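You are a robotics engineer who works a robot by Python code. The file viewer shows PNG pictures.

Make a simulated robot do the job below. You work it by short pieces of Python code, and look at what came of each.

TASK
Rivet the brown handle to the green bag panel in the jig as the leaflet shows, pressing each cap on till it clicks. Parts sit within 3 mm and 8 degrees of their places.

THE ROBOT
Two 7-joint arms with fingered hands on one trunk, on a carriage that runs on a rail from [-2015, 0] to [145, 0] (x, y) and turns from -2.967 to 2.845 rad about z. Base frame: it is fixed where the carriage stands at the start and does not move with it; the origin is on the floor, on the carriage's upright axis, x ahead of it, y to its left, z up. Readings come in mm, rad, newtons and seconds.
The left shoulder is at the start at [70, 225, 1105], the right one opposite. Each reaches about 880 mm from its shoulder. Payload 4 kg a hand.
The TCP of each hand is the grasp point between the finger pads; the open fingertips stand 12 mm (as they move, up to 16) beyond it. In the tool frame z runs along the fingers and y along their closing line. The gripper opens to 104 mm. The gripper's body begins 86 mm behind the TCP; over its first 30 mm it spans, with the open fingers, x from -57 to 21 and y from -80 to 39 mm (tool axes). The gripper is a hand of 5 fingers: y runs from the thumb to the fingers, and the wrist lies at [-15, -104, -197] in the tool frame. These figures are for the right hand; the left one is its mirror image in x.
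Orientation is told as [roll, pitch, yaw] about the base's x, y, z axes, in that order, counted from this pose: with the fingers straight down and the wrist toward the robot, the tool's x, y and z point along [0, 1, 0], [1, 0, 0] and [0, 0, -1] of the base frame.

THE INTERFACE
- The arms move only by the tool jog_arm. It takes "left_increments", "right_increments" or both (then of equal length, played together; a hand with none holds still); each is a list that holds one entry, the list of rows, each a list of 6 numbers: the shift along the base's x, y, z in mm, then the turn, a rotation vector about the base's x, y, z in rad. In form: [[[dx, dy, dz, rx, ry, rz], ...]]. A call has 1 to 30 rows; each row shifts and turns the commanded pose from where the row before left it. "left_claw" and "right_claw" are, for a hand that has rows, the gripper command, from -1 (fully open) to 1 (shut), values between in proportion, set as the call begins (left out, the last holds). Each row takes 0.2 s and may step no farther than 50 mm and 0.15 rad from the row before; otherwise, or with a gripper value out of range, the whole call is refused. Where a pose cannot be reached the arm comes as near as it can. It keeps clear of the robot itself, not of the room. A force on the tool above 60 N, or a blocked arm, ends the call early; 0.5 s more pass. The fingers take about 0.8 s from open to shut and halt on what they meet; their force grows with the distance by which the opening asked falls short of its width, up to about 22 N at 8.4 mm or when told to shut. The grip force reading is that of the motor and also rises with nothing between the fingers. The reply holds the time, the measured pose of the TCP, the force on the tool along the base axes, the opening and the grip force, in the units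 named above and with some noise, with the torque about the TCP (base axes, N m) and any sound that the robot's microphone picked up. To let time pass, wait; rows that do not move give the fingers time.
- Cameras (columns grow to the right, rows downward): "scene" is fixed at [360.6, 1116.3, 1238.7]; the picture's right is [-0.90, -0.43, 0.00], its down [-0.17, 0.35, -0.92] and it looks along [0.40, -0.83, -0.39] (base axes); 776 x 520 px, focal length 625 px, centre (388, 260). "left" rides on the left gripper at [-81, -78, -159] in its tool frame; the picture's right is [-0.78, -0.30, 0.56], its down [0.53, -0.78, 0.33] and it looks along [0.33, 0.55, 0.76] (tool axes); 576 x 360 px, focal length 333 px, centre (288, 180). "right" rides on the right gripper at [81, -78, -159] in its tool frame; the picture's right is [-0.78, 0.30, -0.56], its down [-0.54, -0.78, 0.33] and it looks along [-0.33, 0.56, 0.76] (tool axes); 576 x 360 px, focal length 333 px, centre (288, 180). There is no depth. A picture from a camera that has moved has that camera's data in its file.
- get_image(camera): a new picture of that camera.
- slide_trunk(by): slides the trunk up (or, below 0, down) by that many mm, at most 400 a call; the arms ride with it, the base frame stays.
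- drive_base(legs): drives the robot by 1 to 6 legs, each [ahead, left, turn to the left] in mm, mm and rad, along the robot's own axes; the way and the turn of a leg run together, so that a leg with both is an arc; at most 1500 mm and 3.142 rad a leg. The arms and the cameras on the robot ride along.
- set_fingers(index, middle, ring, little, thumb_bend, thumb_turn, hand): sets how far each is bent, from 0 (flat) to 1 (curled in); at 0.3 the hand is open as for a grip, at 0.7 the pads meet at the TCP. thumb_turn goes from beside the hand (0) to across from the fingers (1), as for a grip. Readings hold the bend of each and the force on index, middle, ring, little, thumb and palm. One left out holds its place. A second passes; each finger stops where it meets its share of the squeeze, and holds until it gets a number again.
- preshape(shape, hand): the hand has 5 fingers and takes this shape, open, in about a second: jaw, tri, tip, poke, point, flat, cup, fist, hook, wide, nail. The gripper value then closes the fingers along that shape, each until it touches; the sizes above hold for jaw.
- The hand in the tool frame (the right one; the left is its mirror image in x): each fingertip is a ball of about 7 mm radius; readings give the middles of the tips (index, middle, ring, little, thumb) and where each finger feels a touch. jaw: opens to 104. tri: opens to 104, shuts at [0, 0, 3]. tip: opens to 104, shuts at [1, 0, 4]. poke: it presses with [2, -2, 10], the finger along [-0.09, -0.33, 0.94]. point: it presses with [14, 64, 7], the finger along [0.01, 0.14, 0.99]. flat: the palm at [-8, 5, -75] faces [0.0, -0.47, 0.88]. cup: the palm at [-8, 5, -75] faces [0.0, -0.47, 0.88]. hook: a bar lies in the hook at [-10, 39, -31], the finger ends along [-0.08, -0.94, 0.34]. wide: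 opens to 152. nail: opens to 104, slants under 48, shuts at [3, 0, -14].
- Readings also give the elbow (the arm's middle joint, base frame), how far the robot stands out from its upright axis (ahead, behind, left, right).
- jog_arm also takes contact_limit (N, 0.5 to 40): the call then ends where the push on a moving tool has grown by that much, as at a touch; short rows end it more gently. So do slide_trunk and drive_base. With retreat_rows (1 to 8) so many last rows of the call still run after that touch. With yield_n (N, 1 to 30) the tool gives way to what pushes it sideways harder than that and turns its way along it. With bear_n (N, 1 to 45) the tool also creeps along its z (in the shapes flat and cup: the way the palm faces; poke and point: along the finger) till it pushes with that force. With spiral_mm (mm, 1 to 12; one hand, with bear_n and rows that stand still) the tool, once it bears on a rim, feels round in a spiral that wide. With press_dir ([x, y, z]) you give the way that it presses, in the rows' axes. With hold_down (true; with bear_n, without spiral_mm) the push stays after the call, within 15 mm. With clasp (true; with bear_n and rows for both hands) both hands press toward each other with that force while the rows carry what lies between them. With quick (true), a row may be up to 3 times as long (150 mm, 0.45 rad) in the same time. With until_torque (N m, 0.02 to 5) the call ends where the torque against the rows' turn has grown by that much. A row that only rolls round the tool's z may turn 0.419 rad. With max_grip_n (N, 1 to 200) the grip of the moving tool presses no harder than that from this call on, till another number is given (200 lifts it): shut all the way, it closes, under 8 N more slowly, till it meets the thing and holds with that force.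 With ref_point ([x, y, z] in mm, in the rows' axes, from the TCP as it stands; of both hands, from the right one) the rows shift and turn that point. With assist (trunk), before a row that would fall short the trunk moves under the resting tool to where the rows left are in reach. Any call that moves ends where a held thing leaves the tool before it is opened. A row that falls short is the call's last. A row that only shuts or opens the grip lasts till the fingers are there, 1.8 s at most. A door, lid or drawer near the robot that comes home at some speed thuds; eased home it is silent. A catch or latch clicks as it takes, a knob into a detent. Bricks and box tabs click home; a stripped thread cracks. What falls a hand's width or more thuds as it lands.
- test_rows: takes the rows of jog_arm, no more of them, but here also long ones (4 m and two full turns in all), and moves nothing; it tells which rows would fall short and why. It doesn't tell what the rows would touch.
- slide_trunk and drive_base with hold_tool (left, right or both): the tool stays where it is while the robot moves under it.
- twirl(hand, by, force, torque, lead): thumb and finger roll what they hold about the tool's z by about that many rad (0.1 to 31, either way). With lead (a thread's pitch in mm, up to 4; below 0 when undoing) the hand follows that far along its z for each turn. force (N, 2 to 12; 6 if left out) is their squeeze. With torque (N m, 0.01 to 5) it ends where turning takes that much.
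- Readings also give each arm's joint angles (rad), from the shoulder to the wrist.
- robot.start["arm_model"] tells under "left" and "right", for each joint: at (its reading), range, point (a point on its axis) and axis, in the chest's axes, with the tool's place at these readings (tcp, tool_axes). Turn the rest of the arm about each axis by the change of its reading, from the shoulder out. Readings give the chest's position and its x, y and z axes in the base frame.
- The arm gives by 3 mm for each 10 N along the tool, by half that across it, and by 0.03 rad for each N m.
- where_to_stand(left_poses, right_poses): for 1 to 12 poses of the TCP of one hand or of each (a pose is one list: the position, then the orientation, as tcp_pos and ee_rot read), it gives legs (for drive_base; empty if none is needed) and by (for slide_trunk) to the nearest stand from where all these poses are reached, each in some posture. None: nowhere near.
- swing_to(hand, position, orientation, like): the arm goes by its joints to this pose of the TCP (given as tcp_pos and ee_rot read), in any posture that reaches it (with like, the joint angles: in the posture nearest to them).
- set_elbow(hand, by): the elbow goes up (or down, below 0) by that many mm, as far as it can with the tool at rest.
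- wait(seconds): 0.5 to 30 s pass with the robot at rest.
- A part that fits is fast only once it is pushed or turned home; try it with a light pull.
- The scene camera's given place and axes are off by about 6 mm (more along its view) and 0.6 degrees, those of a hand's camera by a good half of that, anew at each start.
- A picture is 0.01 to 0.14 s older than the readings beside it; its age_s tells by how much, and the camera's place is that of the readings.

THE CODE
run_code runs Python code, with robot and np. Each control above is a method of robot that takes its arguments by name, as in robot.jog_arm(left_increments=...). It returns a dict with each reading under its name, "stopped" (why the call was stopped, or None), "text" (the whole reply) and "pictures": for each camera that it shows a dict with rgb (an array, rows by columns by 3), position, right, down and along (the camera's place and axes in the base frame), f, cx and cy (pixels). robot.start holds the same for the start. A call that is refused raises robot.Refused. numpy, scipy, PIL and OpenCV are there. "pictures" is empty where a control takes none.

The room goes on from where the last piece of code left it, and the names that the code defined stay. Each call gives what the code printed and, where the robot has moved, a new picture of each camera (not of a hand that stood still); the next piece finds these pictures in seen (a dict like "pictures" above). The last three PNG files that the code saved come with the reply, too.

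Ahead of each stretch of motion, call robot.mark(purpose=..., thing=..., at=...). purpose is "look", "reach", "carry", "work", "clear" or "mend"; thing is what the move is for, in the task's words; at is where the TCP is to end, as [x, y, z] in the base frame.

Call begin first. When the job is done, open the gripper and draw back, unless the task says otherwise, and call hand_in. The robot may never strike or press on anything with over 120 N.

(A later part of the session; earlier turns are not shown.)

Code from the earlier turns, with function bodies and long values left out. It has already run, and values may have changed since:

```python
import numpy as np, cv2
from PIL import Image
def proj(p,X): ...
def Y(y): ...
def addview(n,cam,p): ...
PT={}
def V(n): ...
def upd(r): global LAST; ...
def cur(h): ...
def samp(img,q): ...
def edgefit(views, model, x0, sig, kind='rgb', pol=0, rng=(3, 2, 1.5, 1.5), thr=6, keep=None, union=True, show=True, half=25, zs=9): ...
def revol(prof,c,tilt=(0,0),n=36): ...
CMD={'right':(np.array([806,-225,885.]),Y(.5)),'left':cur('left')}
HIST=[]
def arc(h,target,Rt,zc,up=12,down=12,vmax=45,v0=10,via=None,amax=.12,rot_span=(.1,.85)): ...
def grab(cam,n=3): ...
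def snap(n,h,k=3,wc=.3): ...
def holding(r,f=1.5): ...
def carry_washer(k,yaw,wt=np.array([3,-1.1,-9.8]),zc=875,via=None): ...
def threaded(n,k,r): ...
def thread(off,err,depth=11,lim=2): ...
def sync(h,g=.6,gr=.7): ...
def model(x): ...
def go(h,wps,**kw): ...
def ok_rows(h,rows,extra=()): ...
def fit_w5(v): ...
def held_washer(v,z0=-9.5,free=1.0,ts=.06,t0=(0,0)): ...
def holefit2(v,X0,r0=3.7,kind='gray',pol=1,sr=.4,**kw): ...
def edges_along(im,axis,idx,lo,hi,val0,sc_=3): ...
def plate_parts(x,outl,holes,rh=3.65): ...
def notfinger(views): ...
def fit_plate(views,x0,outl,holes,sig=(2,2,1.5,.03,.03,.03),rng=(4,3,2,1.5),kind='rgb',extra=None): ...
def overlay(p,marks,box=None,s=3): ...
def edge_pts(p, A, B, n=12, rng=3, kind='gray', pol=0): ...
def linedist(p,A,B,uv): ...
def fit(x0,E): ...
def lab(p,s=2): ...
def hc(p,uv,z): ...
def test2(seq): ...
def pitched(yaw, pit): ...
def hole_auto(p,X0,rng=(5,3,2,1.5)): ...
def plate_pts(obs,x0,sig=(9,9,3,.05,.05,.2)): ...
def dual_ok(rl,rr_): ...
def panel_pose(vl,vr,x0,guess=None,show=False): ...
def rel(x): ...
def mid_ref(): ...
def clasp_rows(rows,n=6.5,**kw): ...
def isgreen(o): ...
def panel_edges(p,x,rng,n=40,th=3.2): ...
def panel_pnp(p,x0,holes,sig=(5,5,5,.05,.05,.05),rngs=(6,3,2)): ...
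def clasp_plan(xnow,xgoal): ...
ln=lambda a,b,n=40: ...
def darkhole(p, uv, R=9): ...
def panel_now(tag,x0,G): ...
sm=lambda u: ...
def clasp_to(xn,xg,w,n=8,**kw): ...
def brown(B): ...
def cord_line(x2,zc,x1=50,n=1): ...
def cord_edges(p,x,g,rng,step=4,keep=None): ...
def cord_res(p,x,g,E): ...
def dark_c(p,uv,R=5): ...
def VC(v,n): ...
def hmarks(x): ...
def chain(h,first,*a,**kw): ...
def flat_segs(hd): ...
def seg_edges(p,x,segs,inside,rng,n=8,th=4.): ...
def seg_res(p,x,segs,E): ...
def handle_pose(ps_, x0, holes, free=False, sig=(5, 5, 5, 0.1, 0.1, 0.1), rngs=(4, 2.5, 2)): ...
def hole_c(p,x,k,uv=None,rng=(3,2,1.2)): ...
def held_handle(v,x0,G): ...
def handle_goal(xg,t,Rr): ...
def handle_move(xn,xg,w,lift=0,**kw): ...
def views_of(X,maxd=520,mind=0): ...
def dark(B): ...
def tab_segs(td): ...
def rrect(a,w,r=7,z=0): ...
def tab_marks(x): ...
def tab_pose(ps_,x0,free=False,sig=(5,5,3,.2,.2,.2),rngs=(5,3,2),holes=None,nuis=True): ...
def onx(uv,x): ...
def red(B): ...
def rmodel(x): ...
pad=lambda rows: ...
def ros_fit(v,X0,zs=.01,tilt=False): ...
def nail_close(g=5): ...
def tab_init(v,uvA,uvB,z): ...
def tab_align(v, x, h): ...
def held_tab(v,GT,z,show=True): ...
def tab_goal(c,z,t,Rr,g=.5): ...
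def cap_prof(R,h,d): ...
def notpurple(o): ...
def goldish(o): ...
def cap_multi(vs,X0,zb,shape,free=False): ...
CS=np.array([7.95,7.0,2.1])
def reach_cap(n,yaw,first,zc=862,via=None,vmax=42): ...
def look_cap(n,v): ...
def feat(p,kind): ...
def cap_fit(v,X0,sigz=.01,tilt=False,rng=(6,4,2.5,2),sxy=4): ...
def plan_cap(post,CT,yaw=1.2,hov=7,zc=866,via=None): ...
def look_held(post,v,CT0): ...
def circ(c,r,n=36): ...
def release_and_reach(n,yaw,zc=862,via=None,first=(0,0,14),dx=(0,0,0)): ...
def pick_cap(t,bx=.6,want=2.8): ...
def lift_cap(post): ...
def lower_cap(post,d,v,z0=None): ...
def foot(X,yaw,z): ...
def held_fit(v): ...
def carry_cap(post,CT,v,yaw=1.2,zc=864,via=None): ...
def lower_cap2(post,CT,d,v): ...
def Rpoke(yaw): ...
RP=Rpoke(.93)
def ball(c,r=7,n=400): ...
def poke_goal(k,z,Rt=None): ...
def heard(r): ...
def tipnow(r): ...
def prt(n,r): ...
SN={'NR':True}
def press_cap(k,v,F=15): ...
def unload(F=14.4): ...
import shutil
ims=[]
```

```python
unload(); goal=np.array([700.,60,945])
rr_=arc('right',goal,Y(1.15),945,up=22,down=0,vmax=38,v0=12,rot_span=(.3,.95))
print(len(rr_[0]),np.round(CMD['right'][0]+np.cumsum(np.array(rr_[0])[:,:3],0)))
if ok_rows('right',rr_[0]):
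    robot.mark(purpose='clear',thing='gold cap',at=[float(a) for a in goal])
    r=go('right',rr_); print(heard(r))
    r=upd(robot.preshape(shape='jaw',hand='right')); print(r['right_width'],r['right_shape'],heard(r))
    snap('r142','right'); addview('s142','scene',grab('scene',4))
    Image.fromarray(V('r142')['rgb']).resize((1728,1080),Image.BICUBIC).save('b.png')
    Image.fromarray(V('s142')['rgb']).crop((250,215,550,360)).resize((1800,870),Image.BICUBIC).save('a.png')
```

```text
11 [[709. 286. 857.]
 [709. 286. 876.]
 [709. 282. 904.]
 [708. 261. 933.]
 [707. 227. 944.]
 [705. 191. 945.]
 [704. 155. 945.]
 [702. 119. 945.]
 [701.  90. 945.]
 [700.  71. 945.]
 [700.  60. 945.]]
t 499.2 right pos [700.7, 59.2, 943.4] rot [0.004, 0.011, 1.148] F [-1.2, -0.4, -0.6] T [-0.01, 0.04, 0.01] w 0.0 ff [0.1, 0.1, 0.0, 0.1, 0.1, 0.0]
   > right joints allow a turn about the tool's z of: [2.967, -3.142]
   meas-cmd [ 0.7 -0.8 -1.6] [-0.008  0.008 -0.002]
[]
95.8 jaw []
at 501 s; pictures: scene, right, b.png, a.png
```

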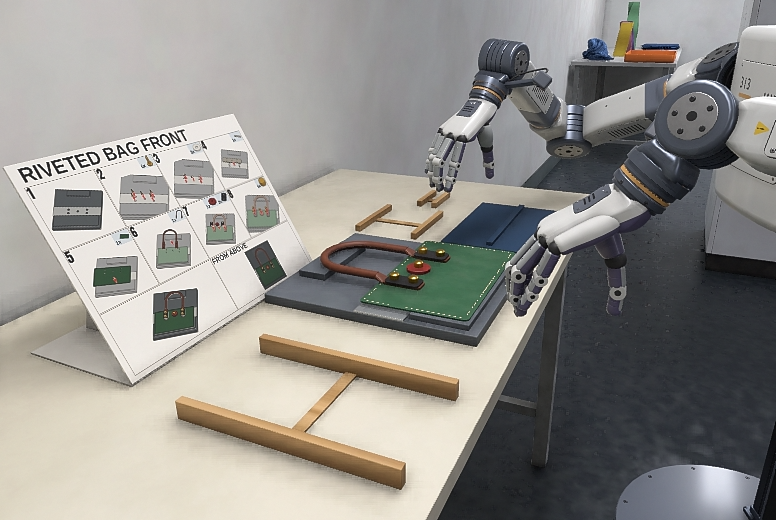

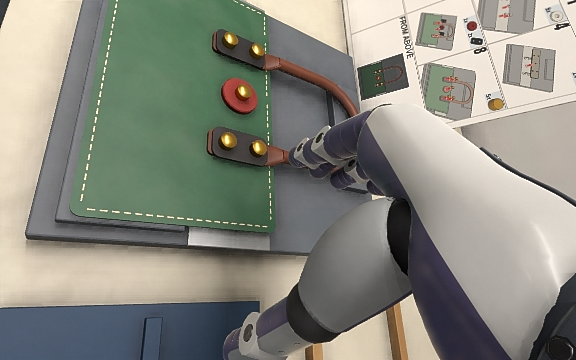

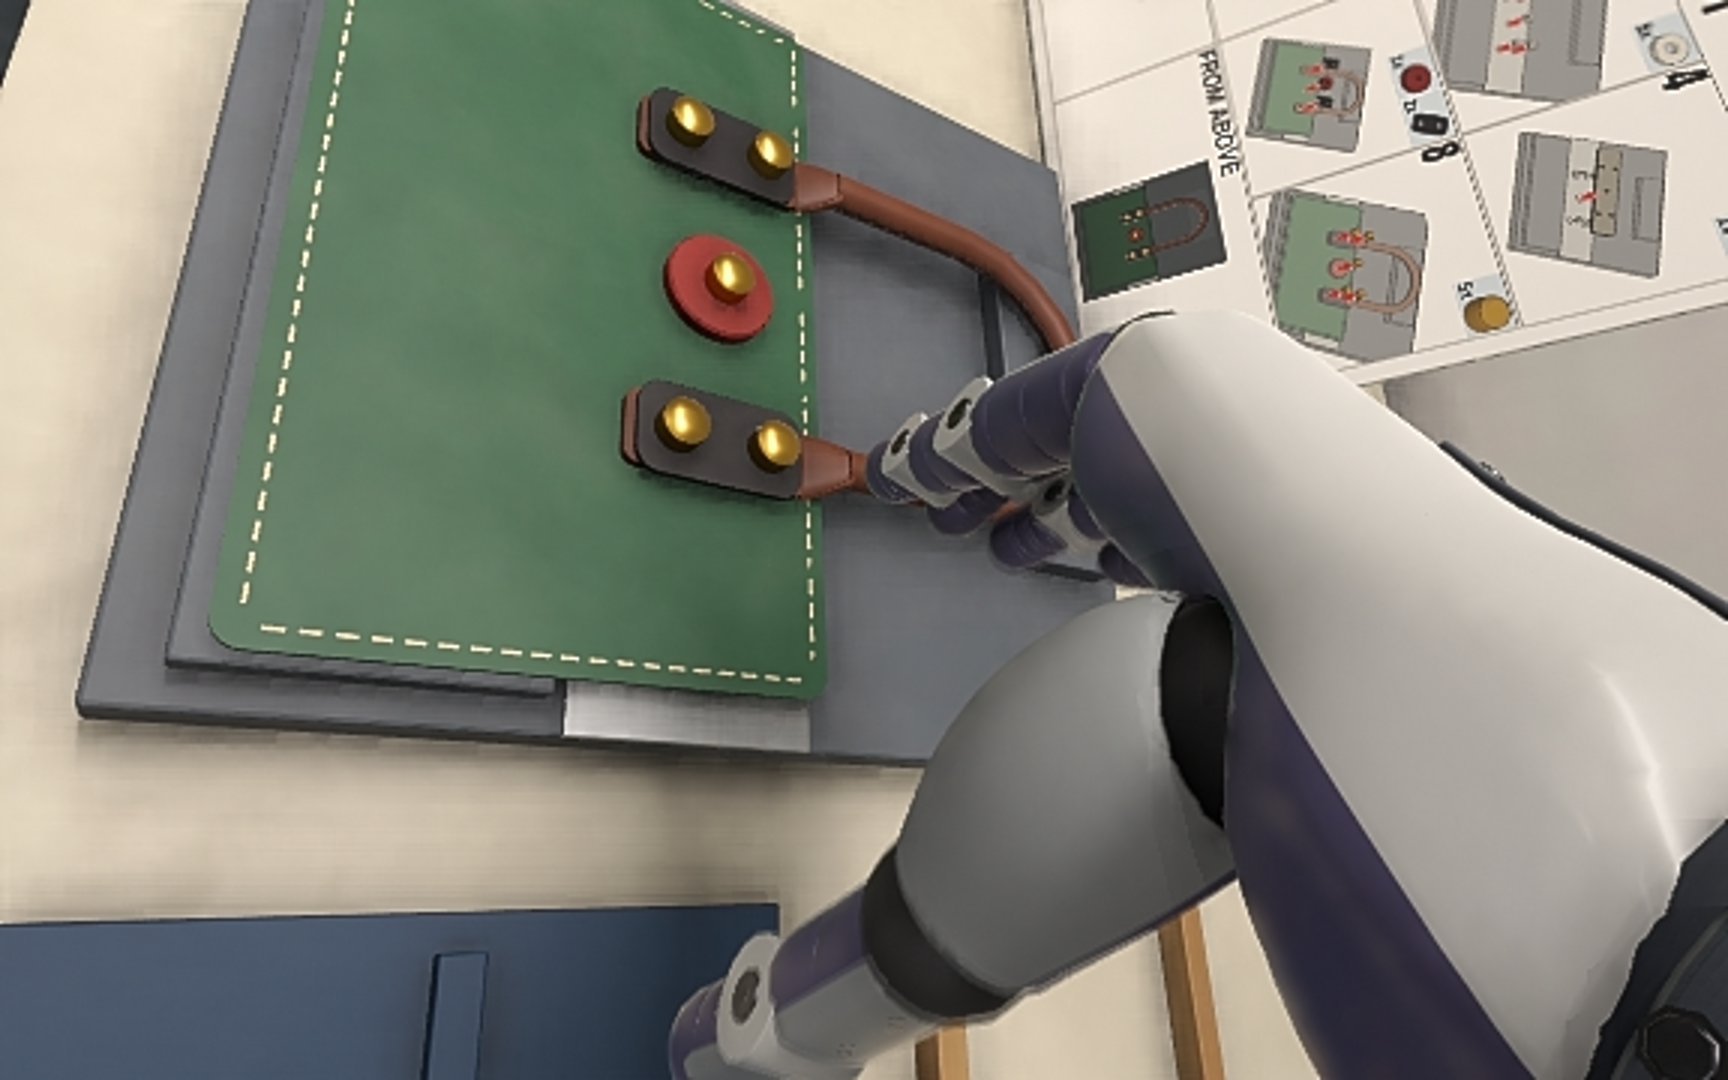

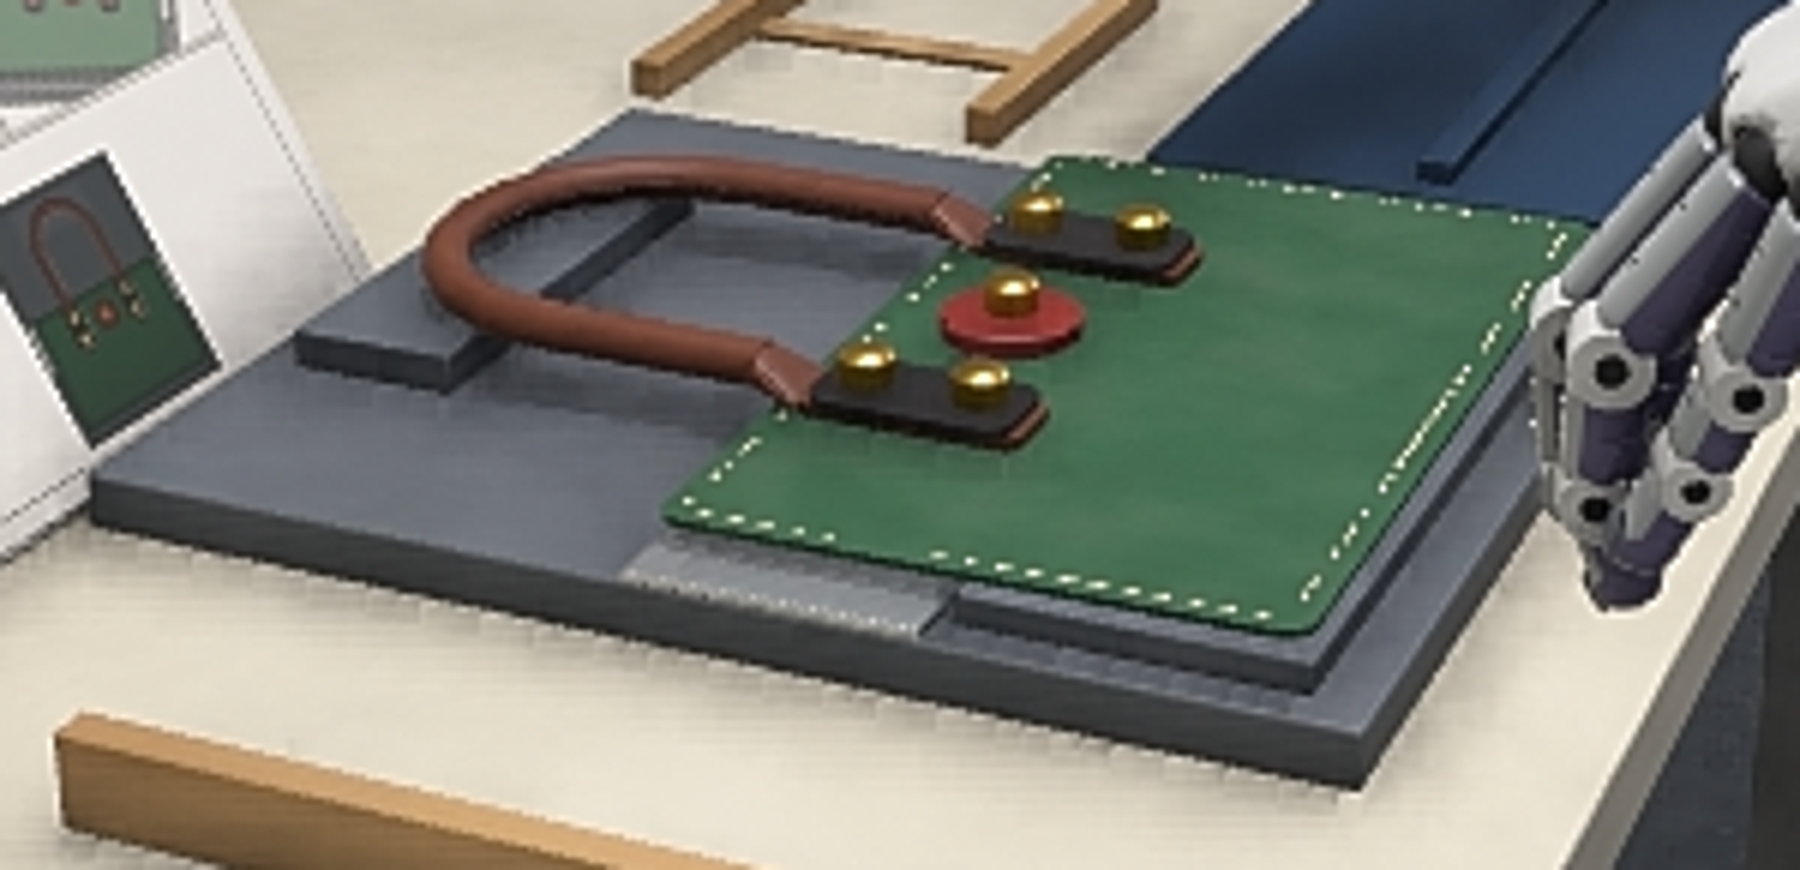

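```python
pv=V('r142'); ps=V('s142'); ims=[]
for k in ['FL','NL','M','FR','NR']:
    X0=np.r_[PT['u'+k][:2],837.5]
    x,q,im=edgefit([pv],lambda x:[revol(cap_prof(*CS),x[:3],(0,0),48)],X0,[.3,.3,3],'rgb',0,rng=(3,2,1.5),half=16,zs=10,thr=5)
    x2,q2,im2=edgefit([ps],lambda x:[revol(cap_prof(*CS),x[:3],(0,0),48)],X0,[.3,.3,3],'gold',-1,rng=(2,1.5,1.2),half=16,zs=10,thr=4)
    print(k,'hand',x.round(1),q,'scene',x2.round(1),q2); ims.append(np.vstack([im[0],im2[0]]))
Image.fromarray(np.hstack(ims)).save('a.png')
# model overlay: panel outline, rosette
P=np.array([[594,90],[764,90],[764,370],[594,370]],float); P=np.vstack([np.linspace(P[i],P[(i+1)%4],60) for i in range(4)]); P=np.c_[P,np.full(len(P),829.5)]
im=np.array(Image.fromarray(pv['rgb']).resize((1728,1080),Image.BICUBIC))
for a in np.vstack([proj(pv,P),proj(pv,circ(np.r_[PT['uM'][:2],836.5],20,40))]): cv2.circle(im,(int(a[0]*3),int(a[1]*3)),2,(255,0,255),-1)
Image.fromarray(im[:800,:1200]).save('b.png')
s0=robot.start['pictures']['scene']['rgb']
Image.fromarray(np.hstack([s0,ps['rgb']])).save('c.png')
```

```text
FL hand [740.8 289.9 838.3] (0.15, 50) scene [740.4 290.  837.2] (0.25, 40)
NL hand [708.5 289.5 838.4] (0.11, 58) scene [707.9 289.5 837.1] (0.3, 41)
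M hand [725.1 229.9 837.5] (0.19, 51) scene [723.5 229.8 837.5] (0.36, 33)
FR hand [740.3 168.7 839.9] (0.1, 59) scene [740.3 169.9 837.6] (0.29, 36)
NR hand [707.9 168.1 840.7] (0.1, 64) scene [707.8 169.9 838. ] (0.2, 37)
at 501 s; pictures: a.png, b.png, c.png
```

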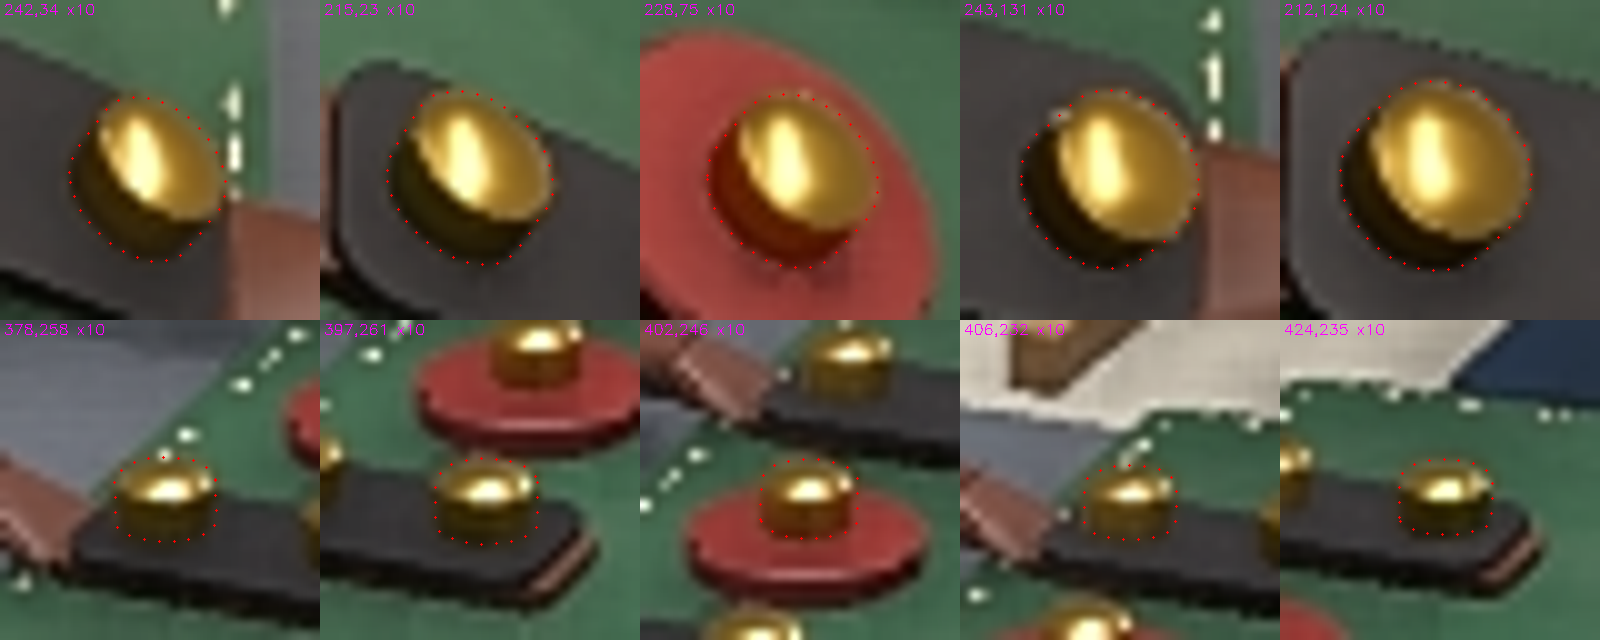

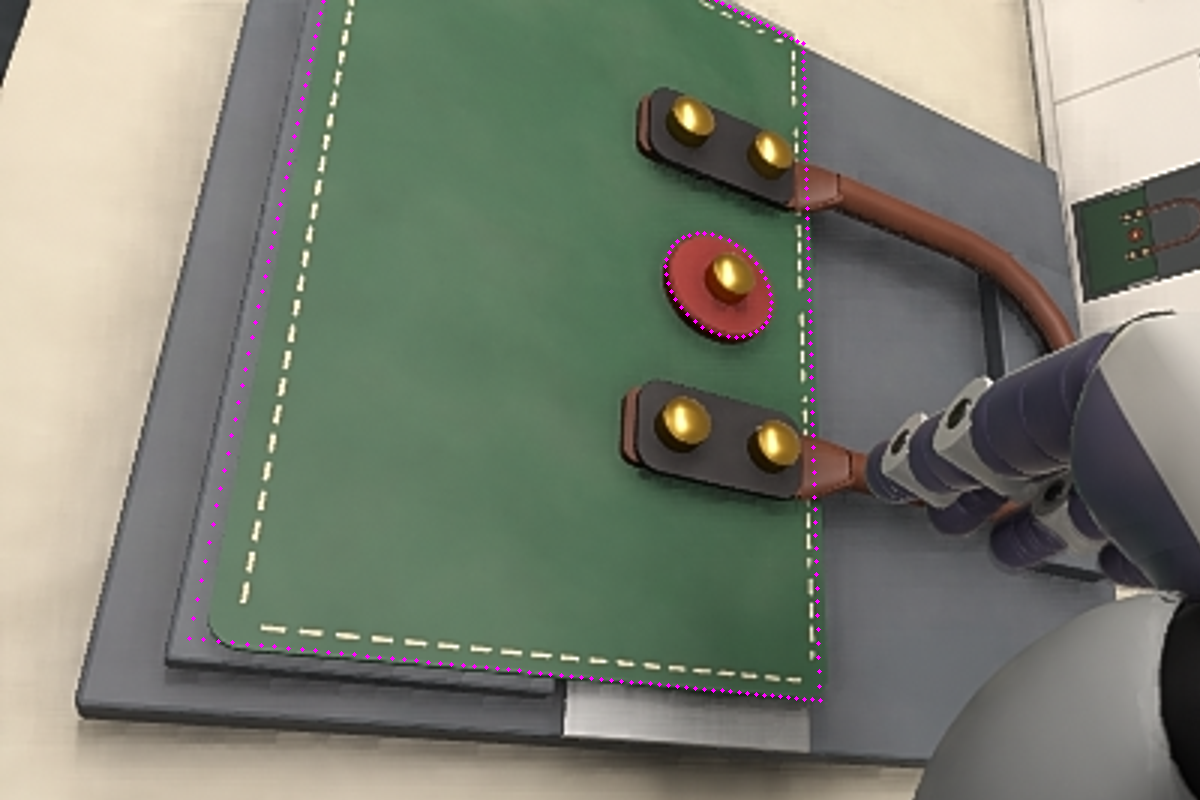

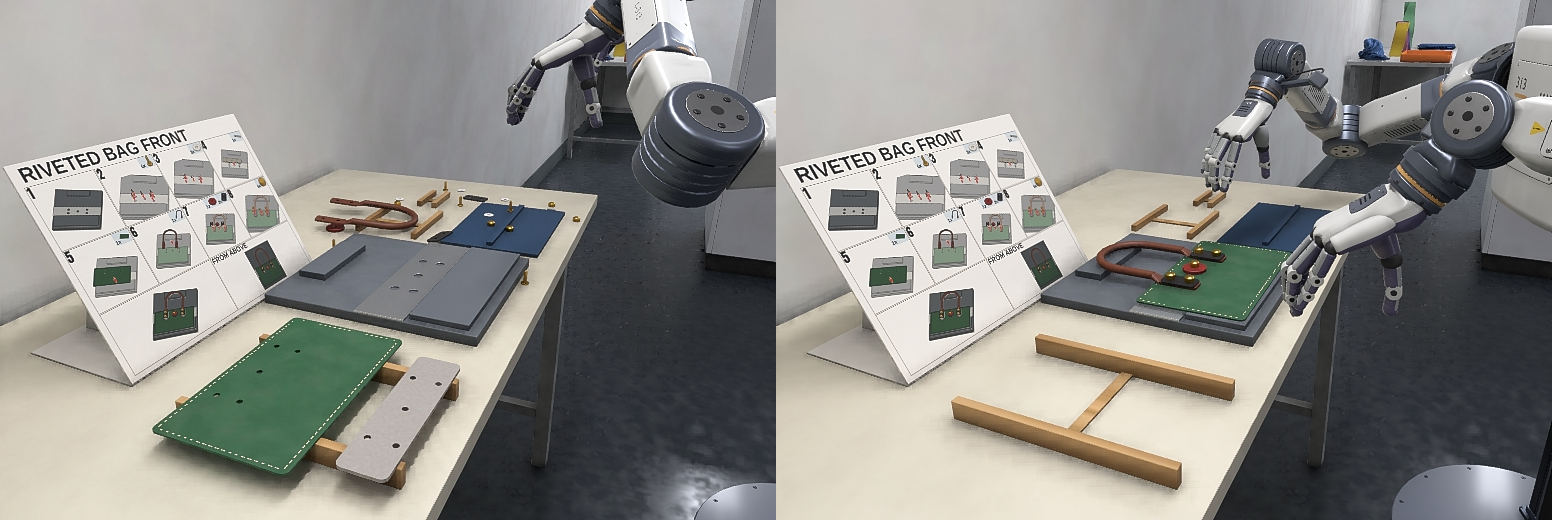

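```python
for k in ['FL','NL','M','FR','NR']:
    X0=np.r_[PT['u'+k][:2],838]; out=[]
    for v in ['s131','s135','s142']:
        if k=='NR' and v=='s131': out.append(None); continue
        x2,q2,_=edgefit([V(v)],lambda x:[revol(cap_prof(*CS),x[:3],(0,0),48)],X0,[.3,.1,3],'gold',-1,rng=(2,1.5,1.2),show=False,thr=4); out.append(round(x2[2],1))
    print(k,out)
def green(p):
    B=p['rgb'].astype(float); return ((B[...,1]-np.maximum(B[...,0],B[...,2]))/(B.max(-1)+20))
def edge_line(p,a,b,z,nrm,zs=(0,)):
    G=green(p)[...,None]; pts=[]
    for s in np.linspace(0,1,25):
        X=np.r_[np.array(a)*(1-s)+np.array(b)*s,z]; ts=np.arange(-4.5,9,.1); Q=proj(p,X+ts[:,None]*np.r_[nrm,0])
        if Q.min()<2 or Q[:,0].max()>G.shape[1]-3 or Q[:,1].max()>G.shape[0]-3: continue
        g=samp(G,Q)[:,0]; hi=np.percentile(g,95); lo=g[-8:].mean()
        if hi-lo<.08: continue
        i=np.where(g>(hi+lo)/2)[0][-1]; pts.append((X+ts[i]*np.r_[nrm,0])[:2])
    return np.array(pts)
for v in ['r142','s142','r133','r130']:
    p=V(v)
    for nm,a,b,n in [('near',(597,110),(597,350),(-1,0)),('far',(764,100),(764,360),(1,0)),('right',(610,90),(750,90),(0,-1)),('left',(610,370),(750,370),(0,1))]:
        E=edge_line(p,a,b,829.5,np.array(n,float))
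        if len(E)>5:
            j=0 if n[0] else 1; u=E[:,1-j]; w=E[:,j]; ok=np.abs(w-np.median(w))<3; c=np.polyfit(u[ok]-(230 if j==0 else 680),w[ok],1)
            print(v,nm,len(E),'pos %.1f slope deg %.2f'%(c[1],np.degrees(c[0])))
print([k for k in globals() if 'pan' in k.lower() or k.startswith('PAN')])
```

```text
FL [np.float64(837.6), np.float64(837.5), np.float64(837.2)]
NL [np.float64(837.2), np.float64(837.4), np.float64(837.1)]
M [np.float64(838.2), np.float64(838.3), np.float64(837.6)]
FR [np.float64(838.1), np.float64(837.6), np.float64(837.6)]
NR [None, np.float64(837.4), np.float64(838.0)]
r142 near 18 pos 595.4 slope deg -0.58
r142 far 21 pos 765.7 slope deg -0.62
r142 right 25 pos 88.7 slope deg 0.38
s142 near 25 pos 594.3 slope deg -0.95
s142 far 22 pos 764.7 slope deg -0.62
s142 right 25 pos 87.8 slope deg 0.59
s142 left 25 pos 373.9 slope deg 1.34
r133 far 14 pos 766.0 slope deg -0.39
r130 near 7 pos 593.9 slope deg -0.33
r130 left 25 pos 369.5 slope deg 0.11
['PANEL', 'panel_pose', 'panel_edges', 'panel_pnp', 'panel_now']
at 501 s; pictures: none, as the robot has not moved
```

Request:
hand_in()

```text
Handed in.
```

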